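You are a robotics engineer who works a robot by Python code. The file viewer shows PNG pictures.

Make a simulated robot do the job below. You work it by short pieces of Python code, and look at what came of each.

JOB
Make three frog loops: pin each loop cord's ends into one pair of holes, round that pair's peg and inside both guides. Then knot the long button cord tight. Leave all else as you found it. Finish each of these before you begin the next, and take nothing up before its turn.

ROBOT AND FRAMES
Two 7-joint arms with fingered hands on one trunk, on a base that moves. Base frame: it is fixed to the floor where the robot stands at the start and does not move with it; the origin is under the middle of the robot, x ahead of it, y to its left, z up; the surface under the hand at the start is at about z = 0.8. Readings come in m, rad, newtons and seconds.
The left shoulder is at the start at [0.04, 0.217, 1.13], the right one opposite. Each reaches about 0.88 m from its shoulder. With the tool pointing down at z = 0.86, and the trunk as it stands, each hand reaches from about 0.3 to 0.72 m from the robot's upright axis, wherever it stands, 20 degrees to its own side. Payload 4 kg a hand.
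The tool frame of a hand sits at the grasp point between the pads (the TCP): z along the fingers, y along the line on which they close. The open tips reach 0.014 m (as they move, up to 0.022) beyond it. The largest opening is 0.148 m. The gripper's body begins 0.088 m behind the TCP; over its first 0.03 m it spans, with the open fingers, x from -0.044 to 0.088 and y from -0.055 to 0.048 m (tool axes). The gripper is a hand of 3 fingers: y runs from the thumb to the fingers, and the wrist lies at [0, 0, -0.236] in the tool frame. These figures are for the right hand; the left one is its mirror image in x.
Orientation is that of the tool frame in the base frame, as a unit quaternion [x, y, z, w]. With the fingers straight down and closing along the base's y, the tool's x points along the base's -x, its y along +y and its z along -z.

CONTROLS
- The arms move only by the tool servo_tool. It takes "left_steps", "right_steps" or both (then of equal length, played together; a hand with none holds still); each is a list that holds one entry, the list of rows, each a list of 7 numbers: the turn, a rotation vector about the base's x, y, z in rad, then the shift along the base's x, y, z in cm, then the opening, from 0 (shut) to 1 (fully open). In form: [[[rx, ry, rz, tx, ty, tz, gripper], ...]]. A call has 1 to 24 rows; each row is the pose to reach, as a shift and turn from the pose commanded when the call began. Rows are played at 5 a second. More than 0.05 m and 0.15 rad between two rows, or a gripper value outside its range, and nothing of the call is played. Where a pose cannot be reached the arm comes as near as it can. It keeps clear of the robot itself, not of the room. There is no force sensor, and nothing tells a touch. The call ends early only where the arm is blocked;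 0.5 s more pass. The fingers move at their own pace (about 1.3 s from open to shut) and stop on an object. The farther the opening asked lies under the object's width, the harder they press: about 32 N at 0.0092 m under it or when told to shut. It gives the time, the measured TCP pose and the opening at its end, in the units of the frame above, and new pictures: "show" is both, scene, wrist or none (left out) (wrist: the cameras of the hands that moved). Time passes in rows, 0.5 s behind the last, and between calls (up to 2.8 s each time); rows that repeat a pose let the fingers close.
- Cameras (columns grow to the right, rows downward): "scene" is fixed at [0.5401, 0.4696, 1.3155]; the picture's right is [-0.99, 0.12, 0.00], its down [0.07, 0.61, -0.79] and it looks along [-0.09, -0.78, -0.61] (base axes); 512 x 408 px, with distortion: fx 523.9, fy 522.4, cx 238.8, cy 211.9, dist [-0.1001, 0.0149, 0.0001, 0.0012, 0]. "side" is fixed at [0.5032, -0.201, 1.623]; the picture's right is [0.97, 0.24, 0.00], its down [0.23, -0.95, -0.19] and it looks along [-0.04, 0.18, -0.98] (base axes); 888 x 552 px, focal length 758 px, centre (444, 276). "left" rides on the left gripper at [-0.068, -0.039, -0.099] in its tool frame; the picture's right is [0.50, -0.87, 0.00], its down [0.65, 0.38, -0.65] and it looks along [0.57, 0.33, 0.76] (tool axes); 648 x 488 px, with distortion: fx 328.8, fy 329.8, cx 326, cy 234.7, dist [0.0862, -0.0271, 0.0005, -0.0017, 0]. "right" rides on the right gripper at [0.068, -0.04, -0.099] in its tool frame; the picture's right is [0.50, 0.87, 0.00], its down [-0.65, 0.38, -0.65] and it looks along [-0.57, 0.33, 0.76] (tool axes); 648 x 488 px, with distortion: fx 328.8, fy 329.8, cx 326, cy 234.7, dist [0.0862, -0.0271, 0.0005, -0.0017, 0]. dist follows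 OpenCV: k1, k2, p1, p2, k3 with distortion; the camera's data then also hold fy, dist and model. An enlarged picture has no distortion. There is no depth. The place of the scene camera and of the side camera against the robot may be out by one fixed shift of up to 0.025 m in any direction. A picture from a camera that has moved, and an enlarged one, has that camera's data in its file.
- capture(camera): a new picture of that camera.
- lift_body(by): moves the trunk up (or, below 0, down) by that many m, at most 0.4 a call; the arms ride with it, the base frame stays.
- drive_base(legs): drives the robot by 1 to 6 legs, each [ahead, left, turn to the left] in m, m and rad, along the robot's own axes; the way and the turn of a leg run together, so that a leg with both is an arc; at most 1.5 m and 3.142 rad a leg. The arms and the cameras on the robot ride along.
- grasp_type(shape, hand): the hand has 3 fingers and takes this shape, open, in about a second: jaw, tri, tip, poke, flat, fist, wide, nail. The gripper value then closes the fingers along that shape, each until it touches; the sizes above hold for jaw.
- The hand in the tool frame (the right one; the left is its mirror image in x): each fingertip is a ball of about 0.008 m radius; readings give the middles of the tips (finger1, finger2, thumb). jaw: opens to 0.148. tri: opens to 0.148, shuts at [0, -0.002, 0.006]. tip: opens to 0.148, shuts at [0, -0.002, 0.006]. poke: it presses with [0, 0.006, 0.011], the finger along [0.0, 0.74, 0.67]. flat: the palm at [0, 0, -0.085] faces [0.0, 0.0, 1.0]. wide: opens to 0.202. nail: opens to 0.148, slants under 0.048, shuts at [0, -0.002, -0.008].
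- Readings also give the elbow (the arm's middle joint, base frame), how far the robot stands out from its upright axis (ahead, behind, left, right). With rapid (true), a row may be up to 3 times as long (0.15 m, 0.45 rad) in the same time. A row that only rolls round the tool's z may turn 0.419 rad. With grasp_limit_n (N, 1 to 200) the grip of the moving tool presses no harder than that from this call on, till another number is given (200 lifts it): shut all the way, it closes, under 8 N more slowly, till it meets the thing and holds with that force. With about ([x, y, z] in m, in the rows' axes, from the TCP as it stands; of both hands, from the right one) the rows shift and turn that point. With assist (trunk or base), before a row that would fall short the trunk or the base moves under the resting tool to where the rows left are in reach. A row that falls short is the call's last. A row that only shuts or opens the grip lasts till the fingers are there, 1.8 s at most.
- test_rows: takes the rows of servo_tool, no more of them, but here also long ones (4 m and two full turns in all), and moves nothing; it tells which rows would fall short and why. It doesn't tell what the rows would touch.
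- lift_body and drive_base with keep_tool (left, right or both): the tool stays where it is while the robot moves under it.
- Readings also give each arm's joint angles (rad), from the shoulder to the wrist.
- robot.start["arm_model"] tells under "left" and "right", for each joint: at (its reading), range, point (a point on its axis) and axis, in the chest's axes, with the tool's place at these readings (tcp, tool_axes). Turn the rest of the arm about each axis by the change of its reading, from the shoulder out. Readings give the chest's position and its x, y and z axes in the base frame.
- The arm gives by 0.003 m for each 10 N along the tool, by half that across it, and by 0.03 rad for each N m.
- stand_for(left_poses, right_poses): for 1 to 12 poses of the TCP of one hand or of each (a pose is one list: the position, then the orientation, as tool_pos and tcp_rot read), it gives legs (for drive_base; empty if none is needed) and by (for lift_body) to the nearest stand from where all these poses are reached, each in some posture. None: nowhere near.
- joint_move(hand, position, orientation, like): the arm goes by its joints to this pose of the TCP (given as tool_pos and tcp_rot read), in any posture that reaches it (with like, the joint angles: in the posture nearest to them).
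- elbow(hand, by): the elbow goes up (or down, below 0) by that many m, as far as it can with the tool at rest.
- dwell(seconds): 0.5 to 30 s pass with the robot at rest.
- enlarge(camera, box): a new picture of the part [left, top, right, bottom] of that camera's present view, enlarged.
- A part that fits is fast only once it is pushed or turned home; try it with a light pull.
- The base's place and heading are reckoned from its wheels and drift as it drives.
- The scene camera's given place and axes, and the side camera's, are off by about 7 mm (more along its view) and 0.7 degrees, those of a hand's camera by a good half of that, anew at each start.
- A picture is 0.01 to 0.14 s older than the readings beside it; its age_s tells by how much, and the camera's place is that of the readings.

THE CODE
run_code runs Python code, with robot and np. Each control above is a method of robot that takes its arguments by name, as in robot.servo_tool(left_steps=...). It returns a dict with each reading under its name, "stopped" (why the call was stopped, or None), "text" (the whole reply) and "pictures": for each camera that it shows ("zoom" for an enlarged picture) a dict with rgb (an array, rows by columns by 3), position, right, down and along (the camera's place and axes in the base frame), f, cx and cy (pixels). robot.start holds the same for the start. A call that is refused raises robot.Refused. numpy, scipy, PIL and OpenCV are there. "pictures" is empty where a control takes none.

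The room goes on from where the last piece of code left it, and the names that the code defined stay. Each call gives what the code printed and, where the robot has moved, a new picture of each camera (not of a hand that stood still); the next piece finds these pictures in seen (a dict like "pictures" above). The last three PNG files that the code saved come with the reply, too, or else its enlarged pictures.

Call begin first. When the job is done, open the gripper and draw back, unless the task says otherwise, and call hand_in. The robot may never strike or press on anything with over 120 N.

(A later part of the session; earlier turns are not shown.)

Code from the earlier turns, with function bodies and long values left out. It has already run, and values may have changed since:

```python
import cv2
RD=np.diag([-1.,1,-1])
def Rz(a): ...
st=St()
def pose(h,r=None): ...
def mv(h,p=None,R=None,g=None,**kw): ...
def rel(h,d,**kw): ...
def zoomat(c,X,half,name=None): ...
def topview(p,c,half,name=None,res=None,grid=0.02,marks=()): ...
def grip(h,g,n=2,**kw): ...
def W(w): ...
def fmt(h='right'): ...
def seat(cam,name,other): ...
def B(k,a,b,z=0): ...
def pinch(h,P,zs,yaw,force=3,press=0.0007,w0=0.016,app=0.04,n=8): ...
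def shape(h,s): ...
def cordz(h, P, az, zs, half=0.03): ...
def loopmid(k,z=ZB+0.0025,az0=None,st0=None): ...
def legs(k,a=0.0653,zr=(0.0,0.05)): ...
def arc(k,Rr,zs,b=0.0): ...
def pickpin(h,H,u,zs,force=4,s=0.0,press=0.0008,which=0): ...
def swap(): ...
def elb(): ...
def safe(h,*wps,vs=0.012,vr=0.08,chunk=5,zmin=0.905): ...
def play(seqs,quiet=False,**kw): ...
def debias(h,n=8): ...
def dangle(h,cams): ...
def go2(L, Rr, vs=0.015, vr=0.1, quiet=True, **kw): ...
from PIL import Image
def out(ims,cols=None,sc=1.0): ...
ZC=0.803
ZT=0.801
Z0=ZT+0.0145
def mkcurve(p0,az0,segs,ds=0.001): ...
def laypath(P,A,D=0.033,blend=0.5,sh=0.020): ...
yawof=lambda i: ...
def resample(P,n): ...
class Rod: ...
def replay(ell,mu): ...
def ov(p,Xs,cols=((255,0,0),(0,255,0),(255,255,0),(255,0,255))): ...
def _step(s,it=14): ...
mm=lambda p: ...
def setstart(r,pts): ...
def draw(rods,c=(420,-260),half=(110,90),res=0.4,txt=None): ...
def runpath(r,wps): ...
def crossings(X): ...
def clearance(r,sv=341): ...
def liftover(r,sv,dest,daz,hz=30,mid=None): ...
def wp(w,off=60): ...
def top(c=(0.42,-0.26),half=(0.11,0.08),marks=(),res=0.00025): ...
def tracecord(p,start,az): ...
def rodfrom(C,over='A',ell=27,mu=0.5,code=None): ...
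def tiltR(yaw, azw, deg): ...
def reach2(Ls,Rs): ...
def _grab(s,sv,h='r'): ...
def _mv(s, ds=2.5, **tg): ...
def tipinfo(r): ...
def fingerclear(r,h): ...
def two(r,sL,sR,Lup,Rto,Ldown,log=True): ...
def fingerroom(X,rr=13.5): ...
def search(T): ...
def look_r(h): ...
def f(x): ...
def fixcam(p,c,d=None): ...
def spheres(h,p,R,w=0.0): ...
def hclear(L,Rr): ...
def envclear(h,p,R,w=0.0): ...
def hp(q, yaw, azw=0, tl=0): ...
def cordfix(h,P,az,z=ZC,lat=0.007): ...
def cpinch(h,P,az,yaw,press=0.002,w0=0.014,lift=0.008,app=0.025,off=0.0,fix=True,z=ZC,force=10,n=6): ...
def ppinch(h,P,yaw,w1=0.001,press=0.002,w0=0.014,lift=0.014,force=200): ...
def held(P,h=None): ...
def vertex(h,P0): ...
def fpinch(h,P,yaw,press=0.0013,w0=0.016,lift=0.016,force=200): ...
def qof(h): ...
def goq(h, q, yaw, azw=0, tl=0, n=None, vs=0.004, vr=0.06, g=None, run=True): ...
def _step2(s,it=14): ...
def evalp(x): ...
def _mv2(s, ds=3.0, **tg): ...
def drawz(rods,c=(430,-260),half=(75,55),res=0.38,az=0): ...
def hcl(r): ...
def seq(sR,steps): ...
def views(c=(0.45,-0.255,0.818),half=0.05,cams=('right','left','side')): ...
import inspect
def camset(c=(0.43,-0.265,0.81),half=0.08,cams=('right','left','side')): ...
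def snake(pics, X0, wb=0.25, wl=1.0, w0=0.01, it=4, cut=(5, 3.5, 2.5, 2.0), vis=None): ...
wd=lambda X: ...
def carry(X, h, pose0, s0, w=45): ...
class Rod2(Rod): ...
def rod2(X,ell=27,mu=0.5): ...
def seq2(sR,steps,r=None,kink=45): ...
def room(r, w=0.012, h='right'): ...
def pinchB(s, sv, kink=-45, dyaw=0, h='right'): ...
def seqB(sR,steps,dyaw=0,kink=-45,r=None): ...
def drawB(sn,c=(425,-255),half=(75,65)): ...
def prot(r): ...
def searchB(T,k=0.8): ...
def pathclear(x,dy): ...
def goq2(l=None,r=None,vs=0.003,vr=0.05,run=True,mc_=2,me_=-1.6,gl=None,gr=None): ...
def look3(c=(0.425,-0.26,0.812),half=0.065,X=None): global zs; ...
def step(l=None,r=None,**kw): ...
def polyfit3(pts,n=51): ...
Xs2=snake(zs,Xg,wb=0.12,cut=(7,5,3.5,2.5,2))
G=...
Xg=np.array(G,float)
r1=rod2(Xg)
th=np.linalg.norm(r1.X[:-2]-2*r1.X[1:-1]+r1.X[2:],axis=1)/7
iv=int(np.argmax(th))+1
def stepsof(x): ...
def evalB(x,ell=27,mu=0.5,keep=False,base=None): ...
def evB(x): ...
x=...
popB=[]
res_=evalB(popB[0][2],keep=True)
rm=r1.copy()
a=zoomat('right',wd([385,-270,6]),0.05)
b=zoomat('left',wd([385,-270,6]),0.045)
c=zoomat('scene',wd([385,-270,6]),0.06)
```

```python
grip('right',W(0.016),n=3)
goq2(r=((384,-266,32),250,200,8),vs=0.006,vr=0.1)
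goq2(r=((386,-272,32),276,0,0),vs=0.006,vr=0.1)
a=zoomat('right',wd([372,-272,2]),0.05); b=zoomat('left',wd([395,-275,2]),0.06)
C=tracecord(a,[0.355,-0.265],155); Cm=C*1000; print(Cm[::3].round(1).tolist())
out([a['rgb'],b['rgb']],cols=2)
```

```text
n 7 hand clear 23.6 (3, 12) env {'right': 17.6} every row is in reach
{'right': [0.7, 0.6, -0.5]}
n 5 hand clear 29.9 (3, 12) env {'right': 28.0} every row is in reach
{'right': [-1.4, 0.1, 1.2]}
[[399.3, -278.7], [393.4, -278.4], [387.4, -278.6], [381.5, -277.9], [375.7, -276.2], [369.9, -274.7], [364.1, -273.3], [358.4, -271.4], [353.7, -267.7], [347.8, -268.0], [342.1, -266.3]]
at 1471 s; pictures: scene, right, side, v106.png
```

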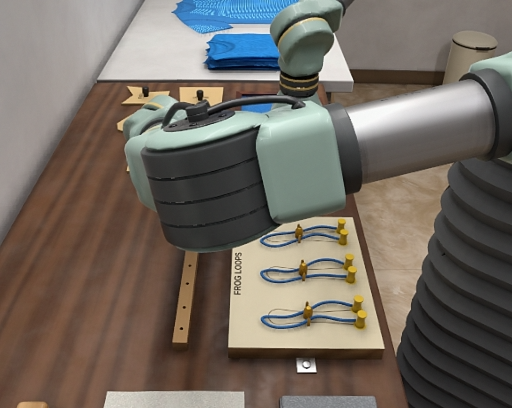

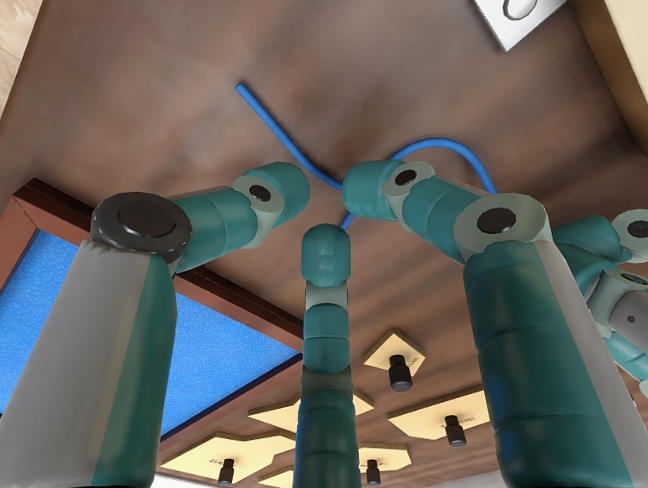

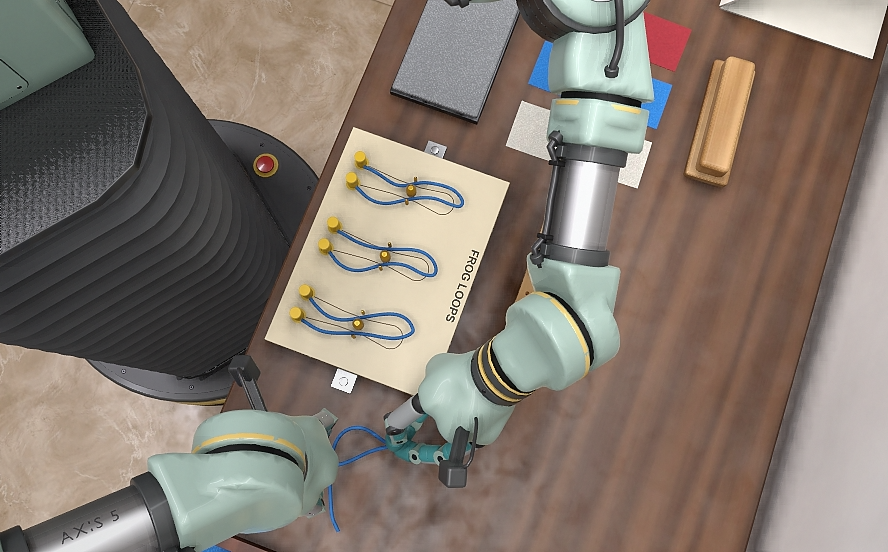

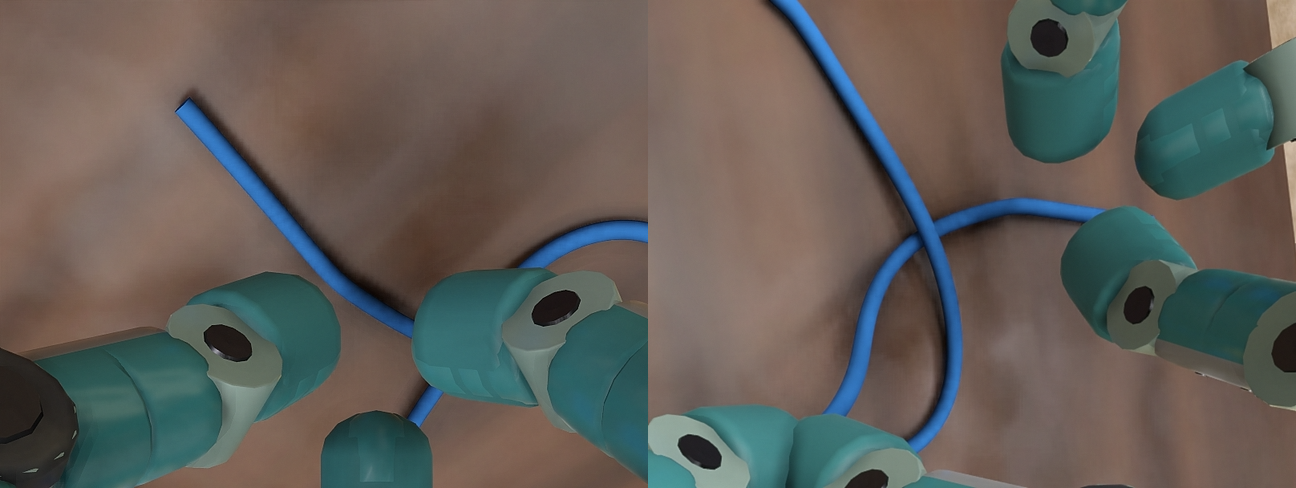

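```python
goq2(r=((368,-304,12),276,0,0),vs=0.006,vr=0.1)
for dz in (0.002,0,-0.0015,-0.003,-0.0045):
    mv('right',[0.368,-0.304,Z0+dz],vs=0.003,quiet=True); print(dz,round(st.cmd['right'][0][2],4),pose('right')[0].round(4),fmt('right'))
mv('right',[0.368,-0.304,Z0-0.0021],vs=0.003,quiet=True); print(pose('right')[0].round(4),fmt('right'))
grip('right',0,n=4); print('shut',pose('right')[0].round(4),fmt('right'))
rel('right',[0,0,0.012],vs=0.003,quiet=True); print('up',pose('right')[0].round(4),fmt('right'))
grip('right',W(0.016),n=3)
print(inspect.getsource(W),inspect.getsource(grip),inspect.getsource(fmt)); print(st.r['right_shape'],st.r['left_shape'])
```

```text
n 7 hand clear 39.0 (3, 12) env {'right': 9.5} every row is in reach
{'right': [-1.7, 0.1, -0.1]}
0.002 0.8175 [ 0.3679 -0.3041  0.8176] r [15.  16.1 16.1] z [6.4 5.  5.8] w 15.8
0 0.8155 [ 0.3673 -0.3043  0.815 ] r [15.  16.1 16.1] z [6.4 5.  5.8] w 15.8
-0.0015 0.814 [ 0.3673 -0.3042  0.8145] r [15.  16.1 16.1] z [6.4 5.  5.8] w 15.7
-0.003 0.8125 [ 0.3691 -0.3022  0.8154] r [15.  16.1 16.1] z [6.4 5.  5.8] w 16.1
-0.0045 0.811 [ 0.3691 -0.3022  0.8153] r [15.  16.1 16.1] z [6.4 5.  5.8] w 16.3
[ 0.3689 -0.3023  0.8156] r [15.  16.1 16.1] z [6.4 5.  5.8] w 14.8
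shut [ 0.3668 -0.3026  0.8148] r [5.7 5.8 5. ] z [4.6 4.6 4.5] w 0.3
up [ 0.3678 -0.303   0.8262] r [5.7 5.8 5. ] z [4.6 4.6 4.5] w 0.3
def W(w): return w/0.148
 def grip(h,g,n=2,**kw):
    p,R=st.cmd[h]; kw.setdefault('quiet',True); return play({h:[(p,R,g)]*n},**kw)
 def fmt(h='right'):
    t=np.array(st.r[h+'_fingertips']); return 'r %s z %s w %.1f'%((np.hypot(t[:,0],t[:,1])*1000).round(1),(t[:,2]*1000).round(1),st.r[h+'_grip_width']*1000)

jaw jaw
at 1483 s; pictures: scene, right, side
```

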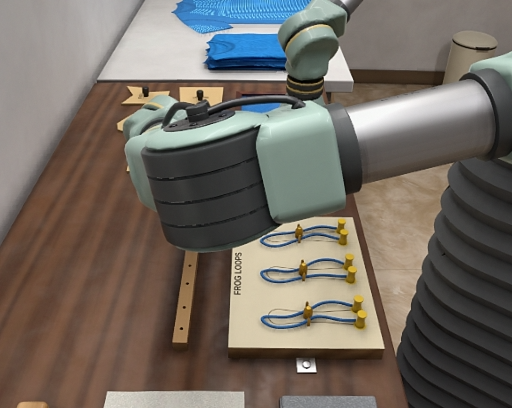

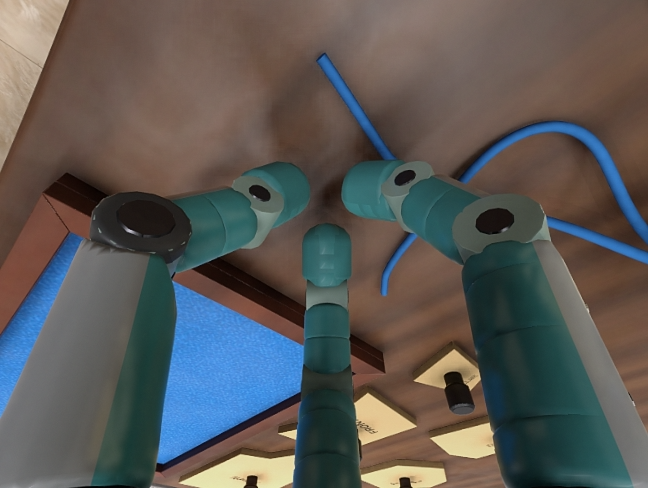

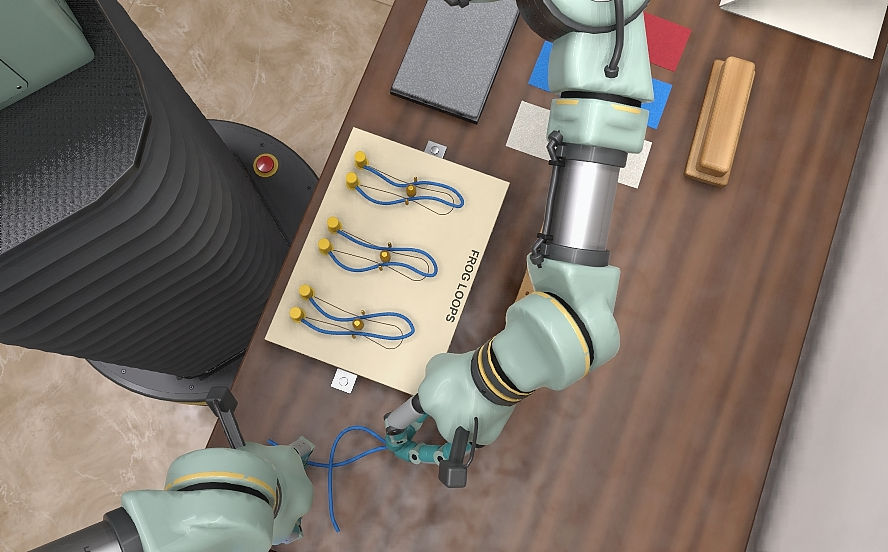

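```python
goq2(r=((372,-290,30),230,0,0),vs=0.008,vr=0.12)
goq2(r=((391.5,-278.5,22),179,0,0),vs=0.008,vr=0.12)
P2,q_=cordfix('right',np.array([0.3915,-0.2785]),180); print(P2)
a=zoomat('right',wd([385,-277,2]),0.04); b=zoomat('left',wd([390,-277,2]),0.04)
out([ov(a,[wd([[391.5,-278.5,2],[391.5,-272,2]])]),ov(b,[wd([[391.5,-278.5,2],[391.5,-272,2]])])],cols=2)
```

```text
n 7 hand clear 42.3 (2, 12) env {'right': 12.0} every row is in reach
{'right': [-0.5, 0.1, 0.8]}
n 8 hand clear 8.4 (5, 28) env {'right': 19.5} every row is in reach
{'right': [-0.1, 0.4, -0.2]}
lateral [np.float64(-1.5), np.float64(-1.4), np.float64(-1.4)] halfwidth [np.float64(1.8), np.float64(1.8), np.float64(1.8)]
[ 0.3915 -0.2771]
at 1491 s; pictures: scene, right, side, v107.png
```

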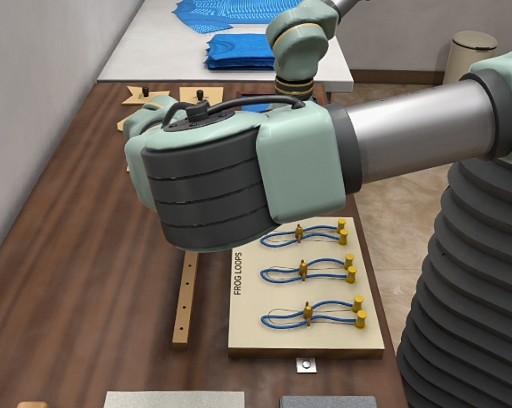

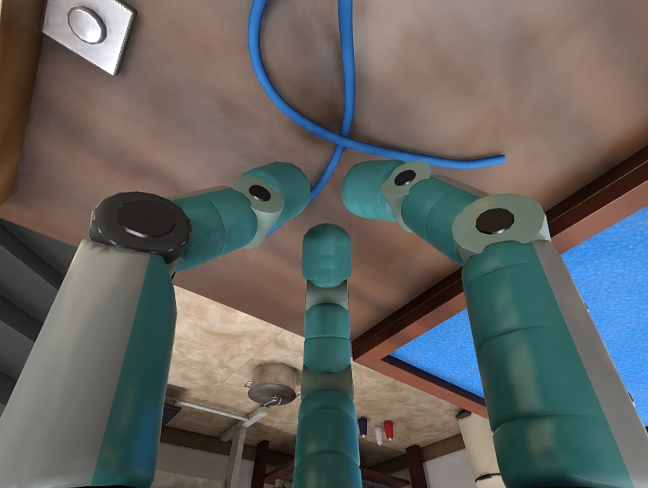

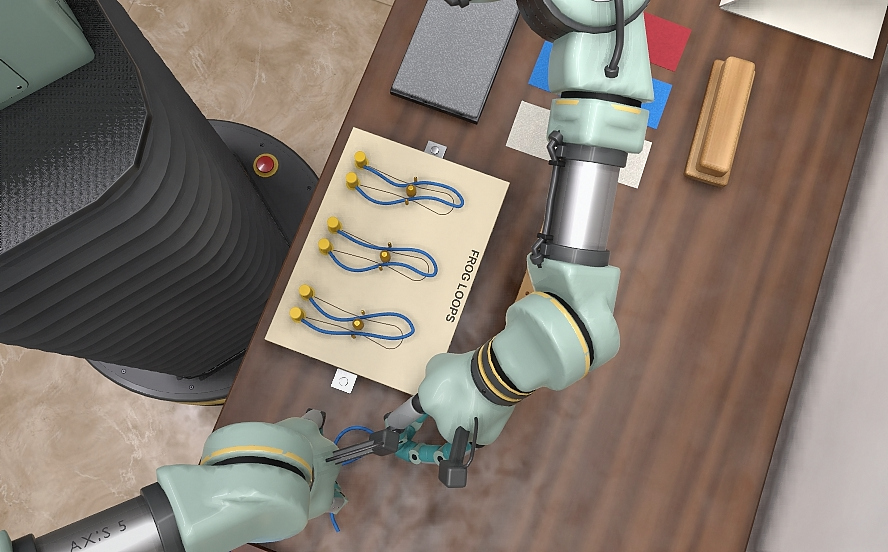

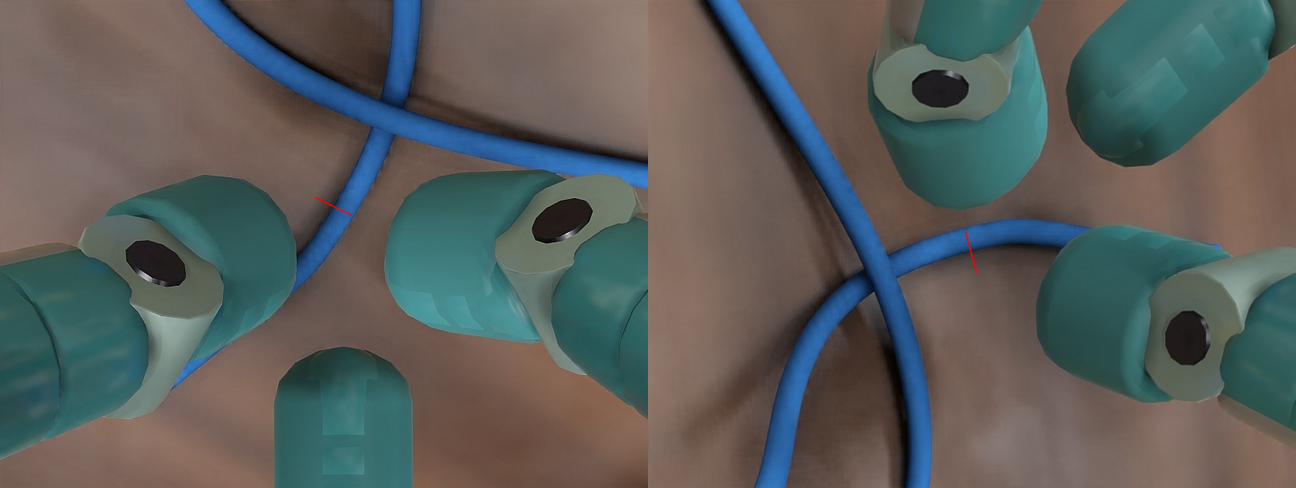

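```python
def tpinch(h,P,yaw,w0=0.013,press=0.002,lift=0.02,other=None,force=200,half=0.04):
    o=other or ('left' if h=='right' else 'right'); X=[P[0],P[1],ZT+0.003]
    mv(h,[P[0],P[1],Z0+0.008],Rz(yaw)@RD,g=W(w0),vs=0.006,quiet=True,grasp_limit_n=force)
    mv(h,[P[0],P[1],Z0-press],vs=0.003,quiet=True); print(pose(h)[0].round(4),fmt(h)); ims=[zoomat(h,X,0.03)['rgb'],zoomat(o,X,half)['rgb']]
    grip(h,0,n=4); print(pose(h)[0].round(4),fmt(h)); ims+=[zoomat(o,X,half)['rgb']]
    if lift:
        rel(h,[0,0,lift+press],vs=0.002,quiet=True); print(pose(h)[0].round(4),fmt(h)); X[2]+=lift/2
        ims+=[zoomat(h,X,0.05)['rgb'],zoomat(o,X,half)['rgb']]
    return ims
print(hclear((*st.cmd['left'],0),(*hp((389.5,-279,0),179),0.013)))
ims=tpinch('right',[0.3895,-0.2792],179,lift=0.016)
out(ims,cols=3)
```

```text
(np.float64(-6.1), 4, 28)
[ 0.3879 -0.2788  0.8143] r [14.1 14.  15.2] z [5.7 5.7 5.8] w 12.8
[ 0.39   -0.2788  0.8164] r [5.2 4.6 3.4] z [6.8 6.9 6.9] w 0.0
[ 0.3895 -0.2776  0.8315] r [4.5 4.8 3.6] z [5.6 5.7 5.4] w 0.0
at 1501 s; pictures: scene, right, side, v108.png
```

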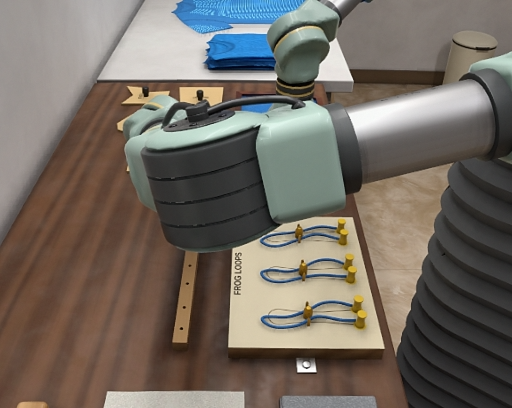

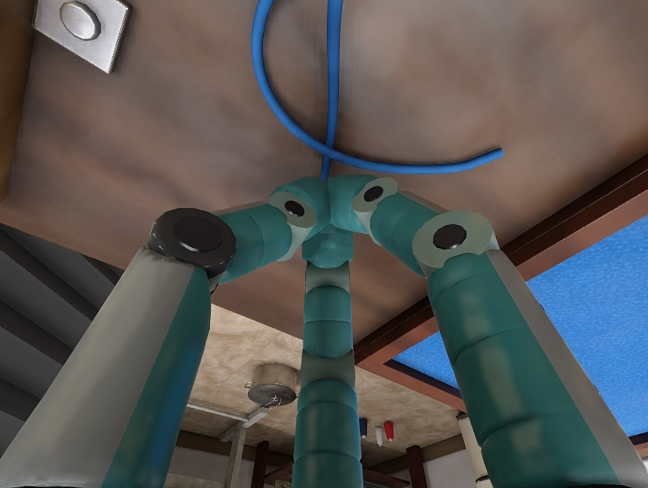

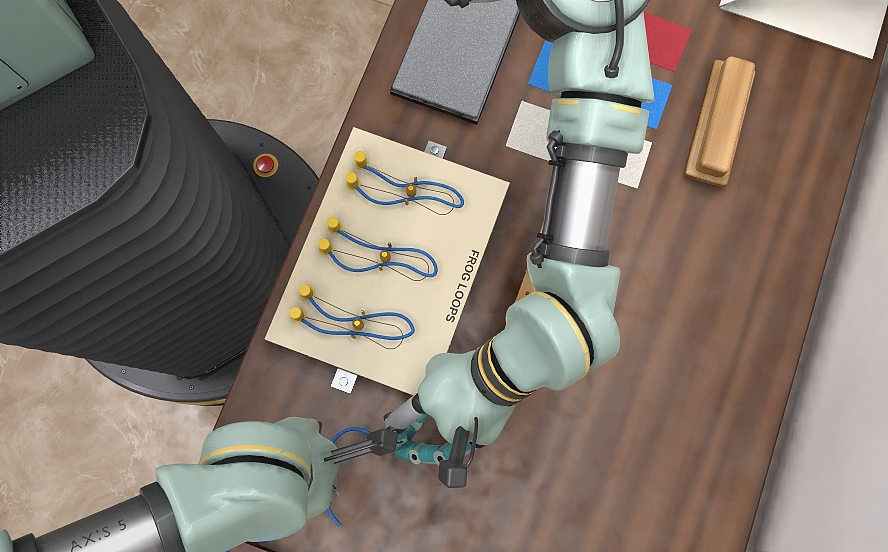

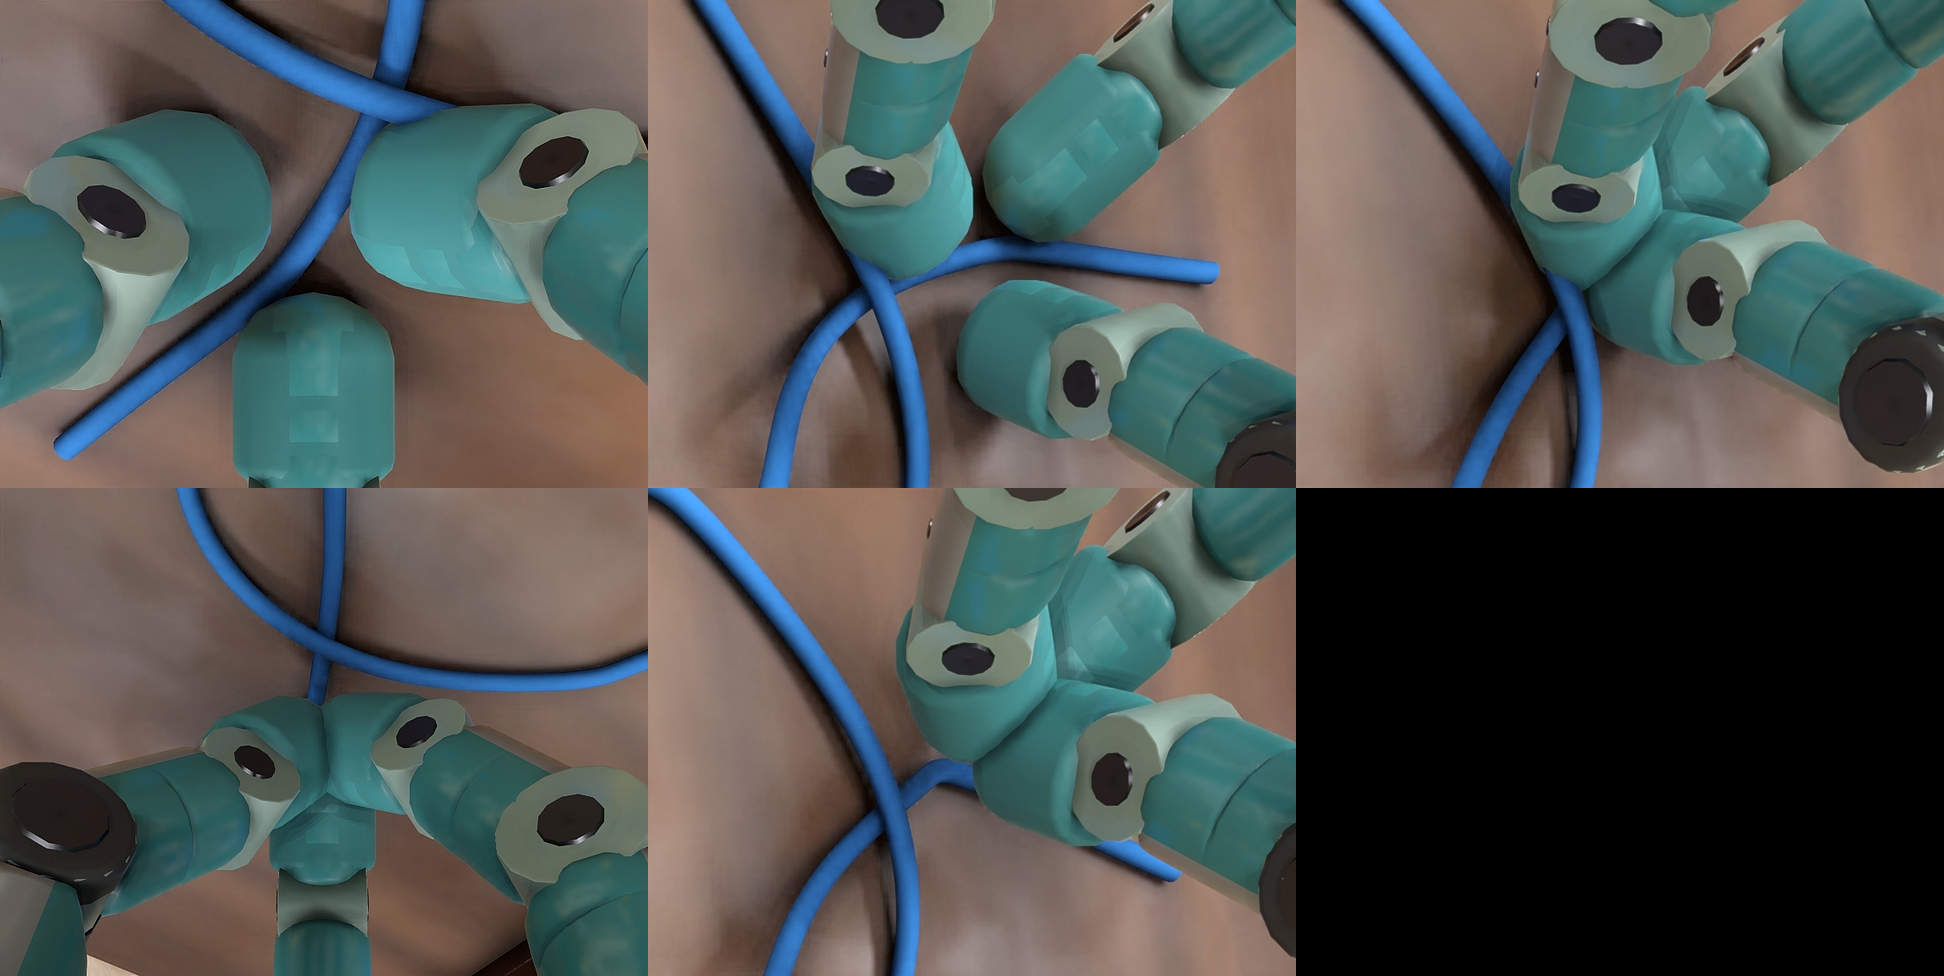

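```python
goq2(r=((368,-286,36),179,0,0),vs=0.005,gr=W(0.016),mc_=-2)
goq2(r=((372,-280,36),258,0,0),vs=0.006,vr=0.12)
goq2(r=((386,-277,26),258,0,0),vs=0.006,vr=0.12)
a=zoomat('right',wd([385,-268,2]),0.045); b=zoomat('left',wd([395,-272,2]),0.05)
out([topview(a,(0.39,-0.268,ZC),0.045,grid=0.01,res=0.00015),topview(b,(0.39,-0.268,ZC),0.045,grid=0.01,res=0.00015),a['rgb']],cols=3)
```

```text
n 6 hand clear 11.3 (5, 28) env {'right': 18.5} every row is in reach
{'right': [-0.8, 0.9, 0.6]}
n 12 hand clear 31.5 (5, 28) env {'right': 33.5} every row is in reach
{'right': [-0.1, -0.2, -0.3]}
n 3 hand clear 26.0 (2, 12) env {'right': 23.5} every row is in reach
{'right': [-1.2, 0.8, -0.9]}
at 1511 s; pictures: scene, right, side, v109.png
```

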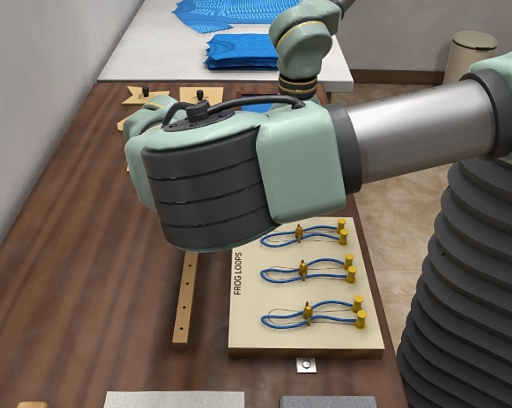

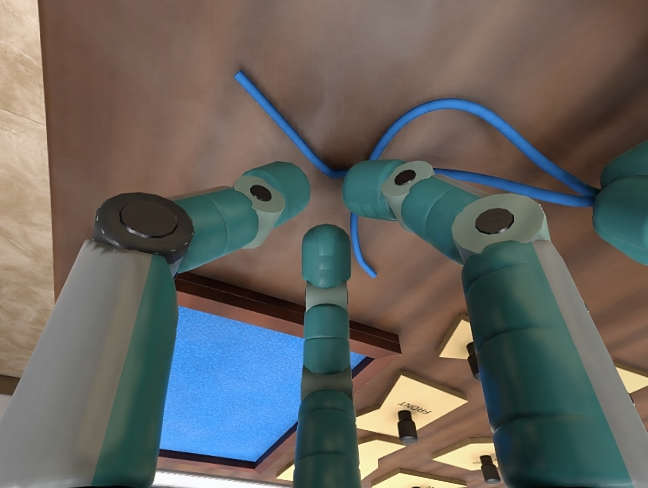

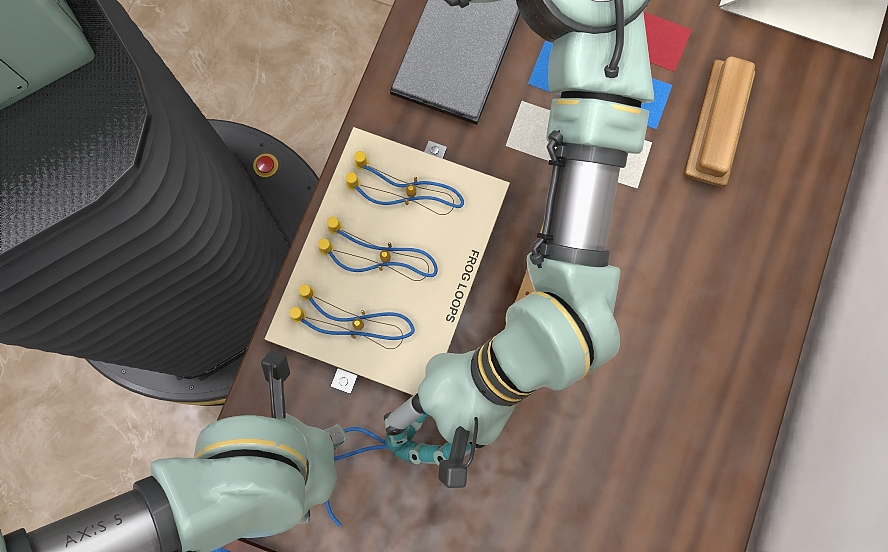

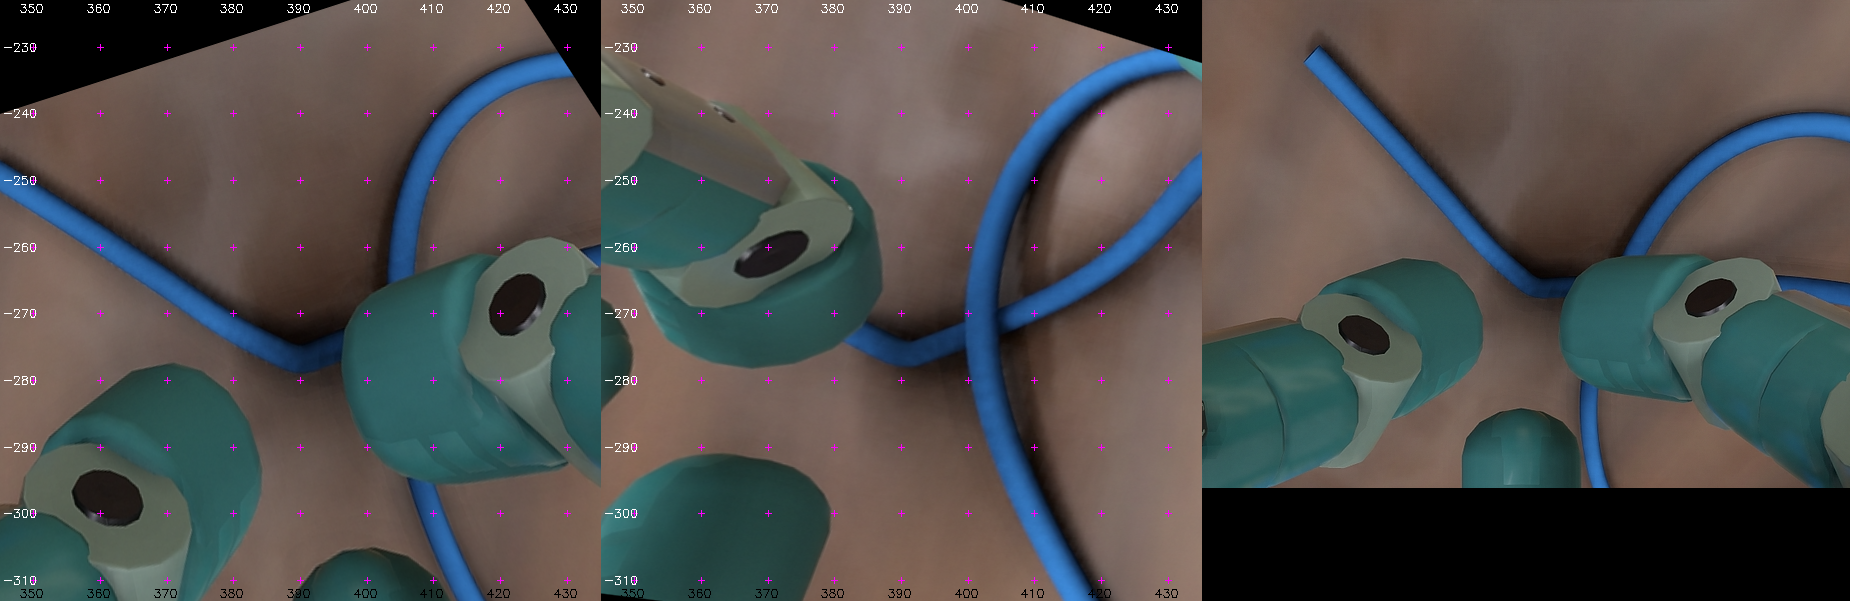

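```python
goq2(r=((388,-297,14),258,0,0),vs=0.006,gr=0); grip('right',0,n=2)
goq2(r=((390,-297,2.6),258,0,0),vs=0.003)
goq2(r=((411,-295,2.6),258,0,0),vs=0.002)
goq2(r=((402,-295,4),258,0,0),vs=0.003)
goq2(r=((386,-280,28),258,0,0),vs=0.006); grip('right',W(0.016),n=3)
a=zoomat('right',wd([395,-268,2]),0.05); b=zoomat('left',wd([400,-275,2]),0.06)
out([topview(a,(0.395,-0.272,ZC),0.05,grid=0.01,res=0.00016),topview(b,(0.395,-0.272,ZC),0.05,grid=0.01,res=0.00016),b['rgb']],cols=3)
```

```text
n 4 hand clear 32.2 (2, 12) env {'right': 11.5} every row is in reach
{'right': [-0.2, 0.1, 0.1]}
n 4 hand clear 37.7 (2, 12) env {'right': 0.1} every row is in reach
{'right': [-1.3, 0.1, 0.5]}
n 11 hand clear 20.7 (1, 12) env {'right': 0.1} every row is in reach
{'right': [-0.8, 0.7, 0.5]}
n 4 hand clear 22.3 (1, 12) env {'right': 0.4} every row is in reach
{'right': [-0.7, 1.1, -0.4]}
n 6 hand clear 27.0 (2, 12) env {'right': 5.5} every row is in reach
{'right': [-0.6, 0.5, 0.8]}
at 1525 s; pictures: scene, right, side, v110.png
```

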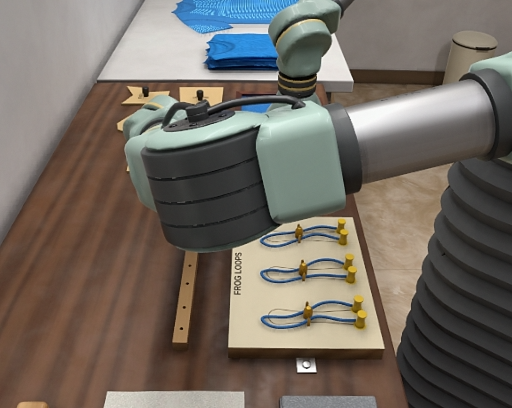

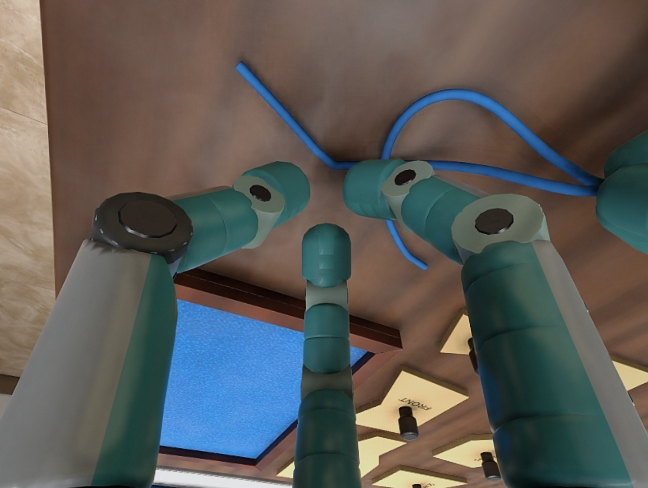

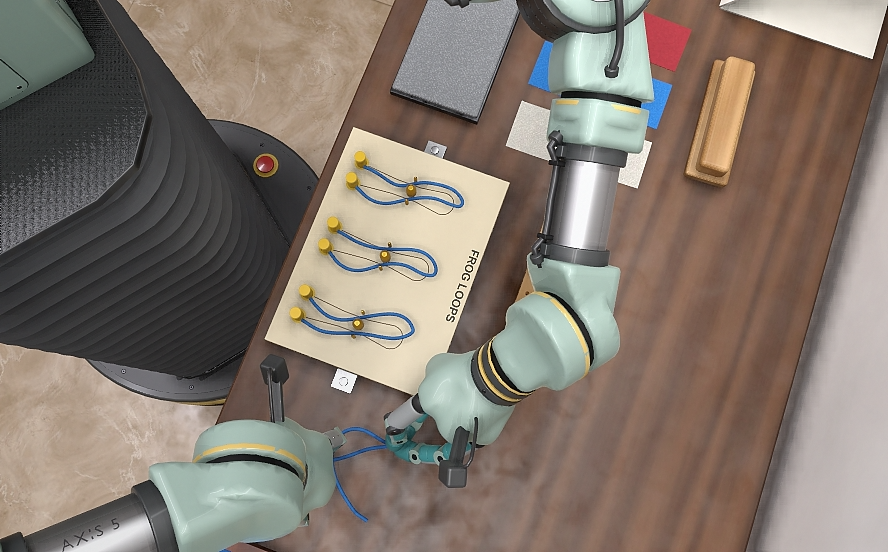

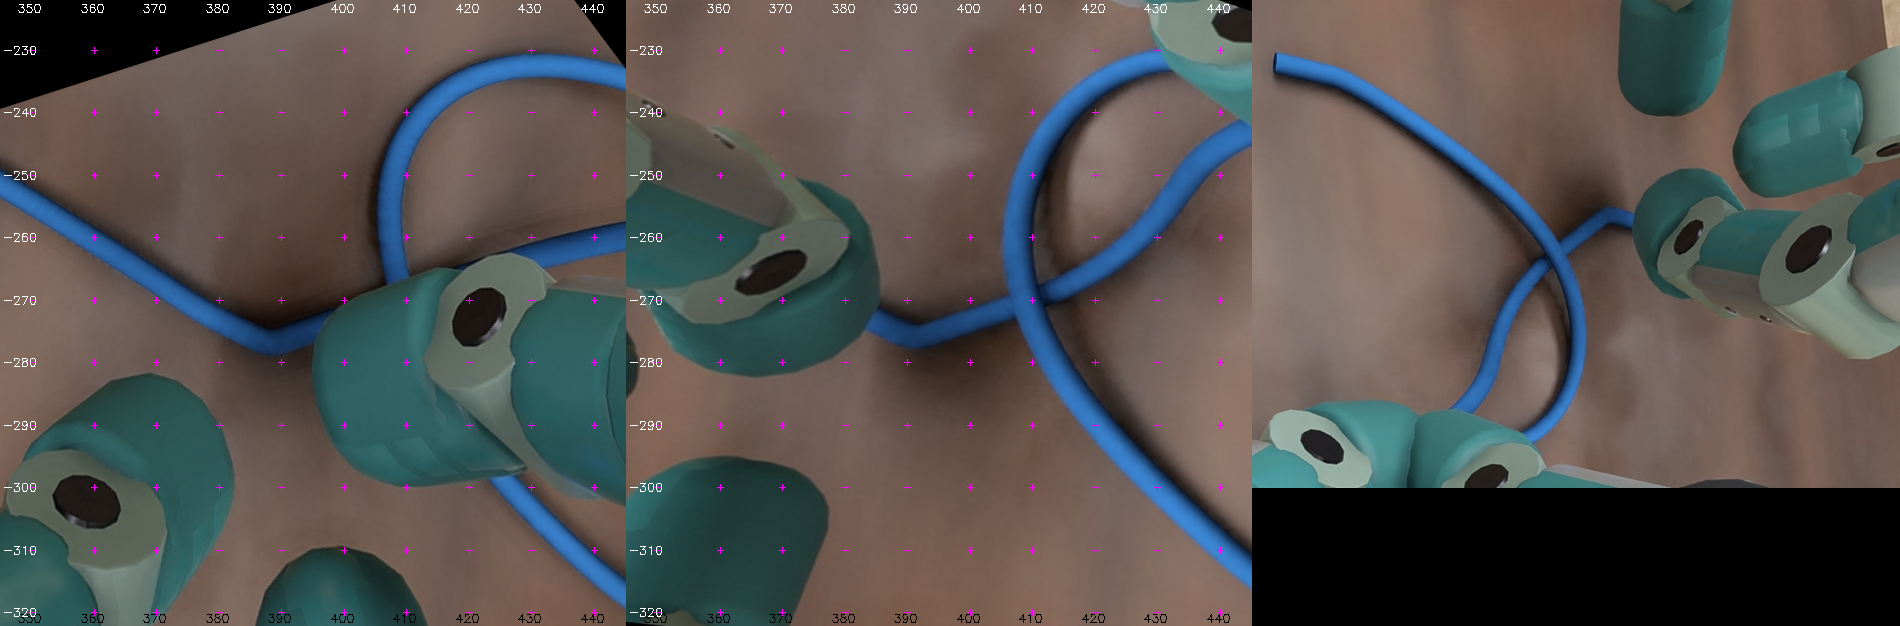

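```python
c_=hclear((*st.cmd['left'],0),(*hp((389.5,-277,0),270),0.016)); print(c_); assert c_[0]>3
ims=tpinch('right',[0.3900,-0.2776],270,w0=0.016,press=0.0013,lift=0.016)
out(ims,cols=3)
```

```text
(np.float64(31.0), 2, 13)
[ 0.3898 -0.2771  0.8152] r [14.4 16.6 15.9] z [5.6 5.7 5.4] w 15.0
[ 0.3919 -0.2781  0.8163] r [4.9 5.9 3.6] z [7.1 7.  7.1] w 0.0
[ 0.3876 -0.2764  0.8319] r [4.9 5.3 4. ] z [6.2 6.1 5.9] w 0.0
at 1536 s; pictures: scene, right, side, v111.png
```

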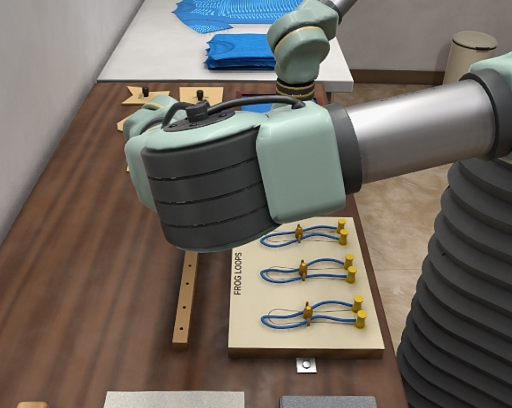

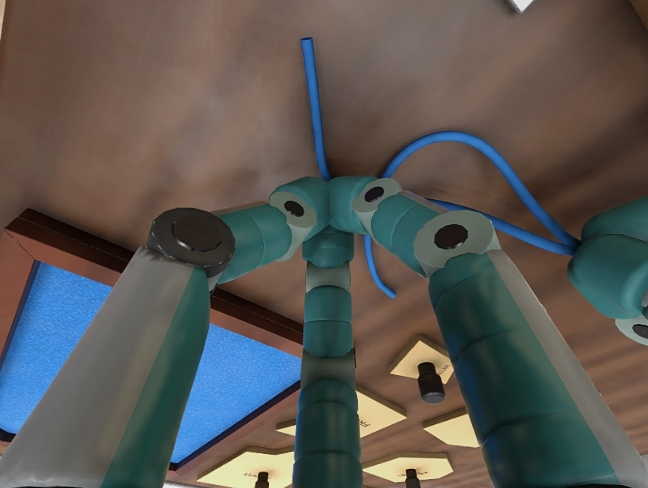

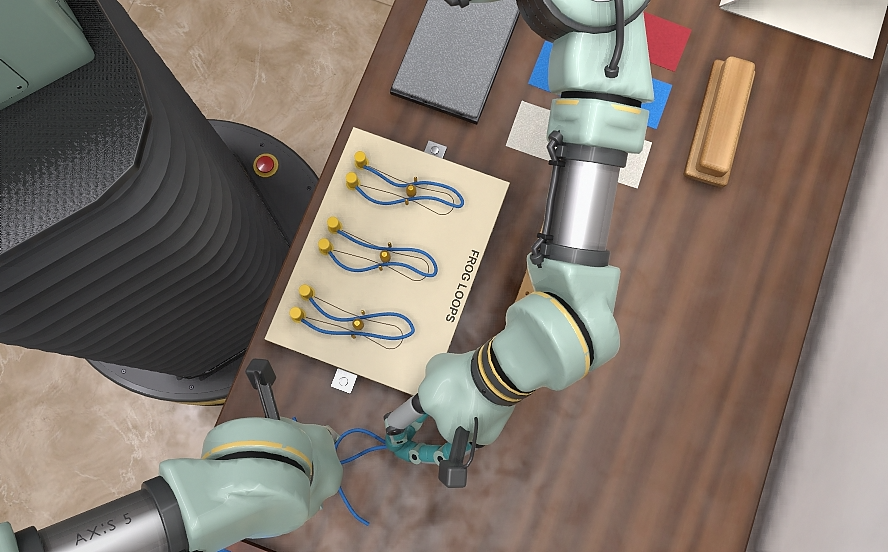

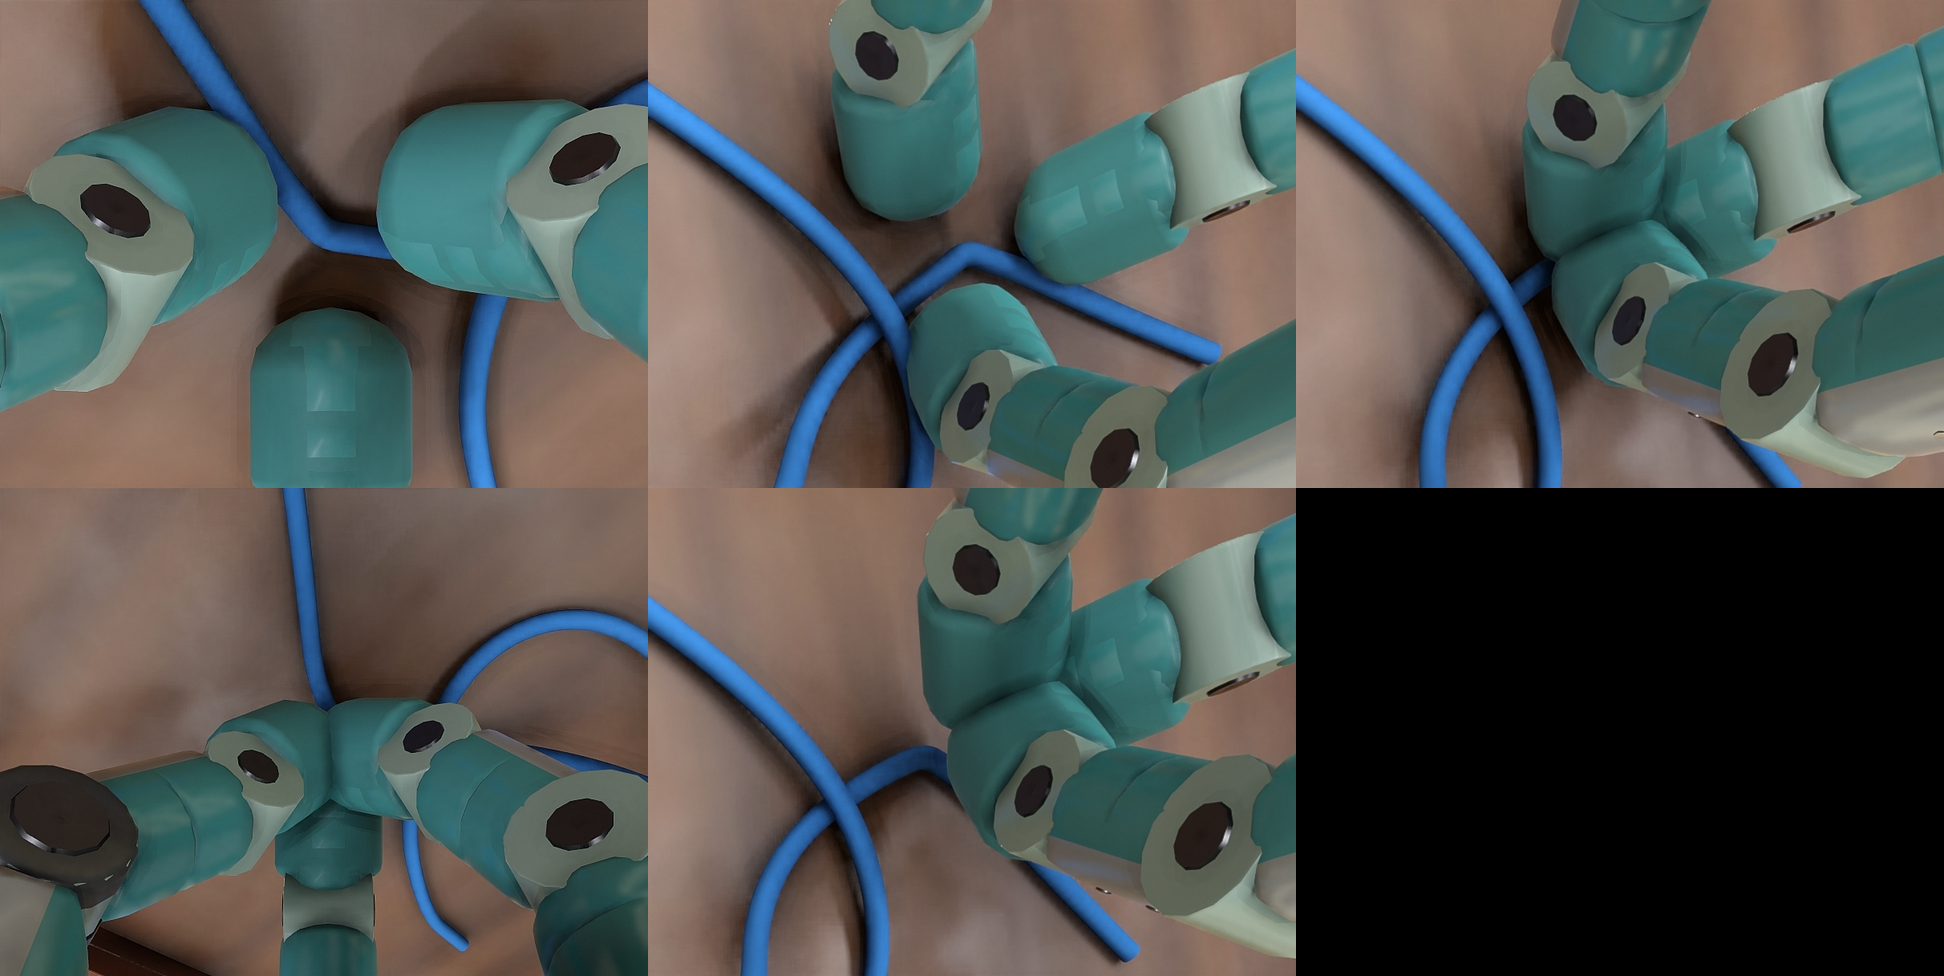

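```python
th_=[]
for k in range(48,84):
    im=np.array(Image.open('v%d.png'%k).convert('RGB')); s=min(480/im.shape[1],165/im.shape[0]); im=cv2.resize(im,None,fx=s,fy=s,interpolation=cv2.INTER_AREA); T_=np.zeros((165,485,3),np.uint8); T_[:im.shape[0],:im.shape[1]]=im; cv2.putText(T_,str(k),(3,20),0,0.7,(255,255,0),2); th_.append(T_)
out(th_,cols=4)
```

```text
at 1536 s; pictures: v112.png
```

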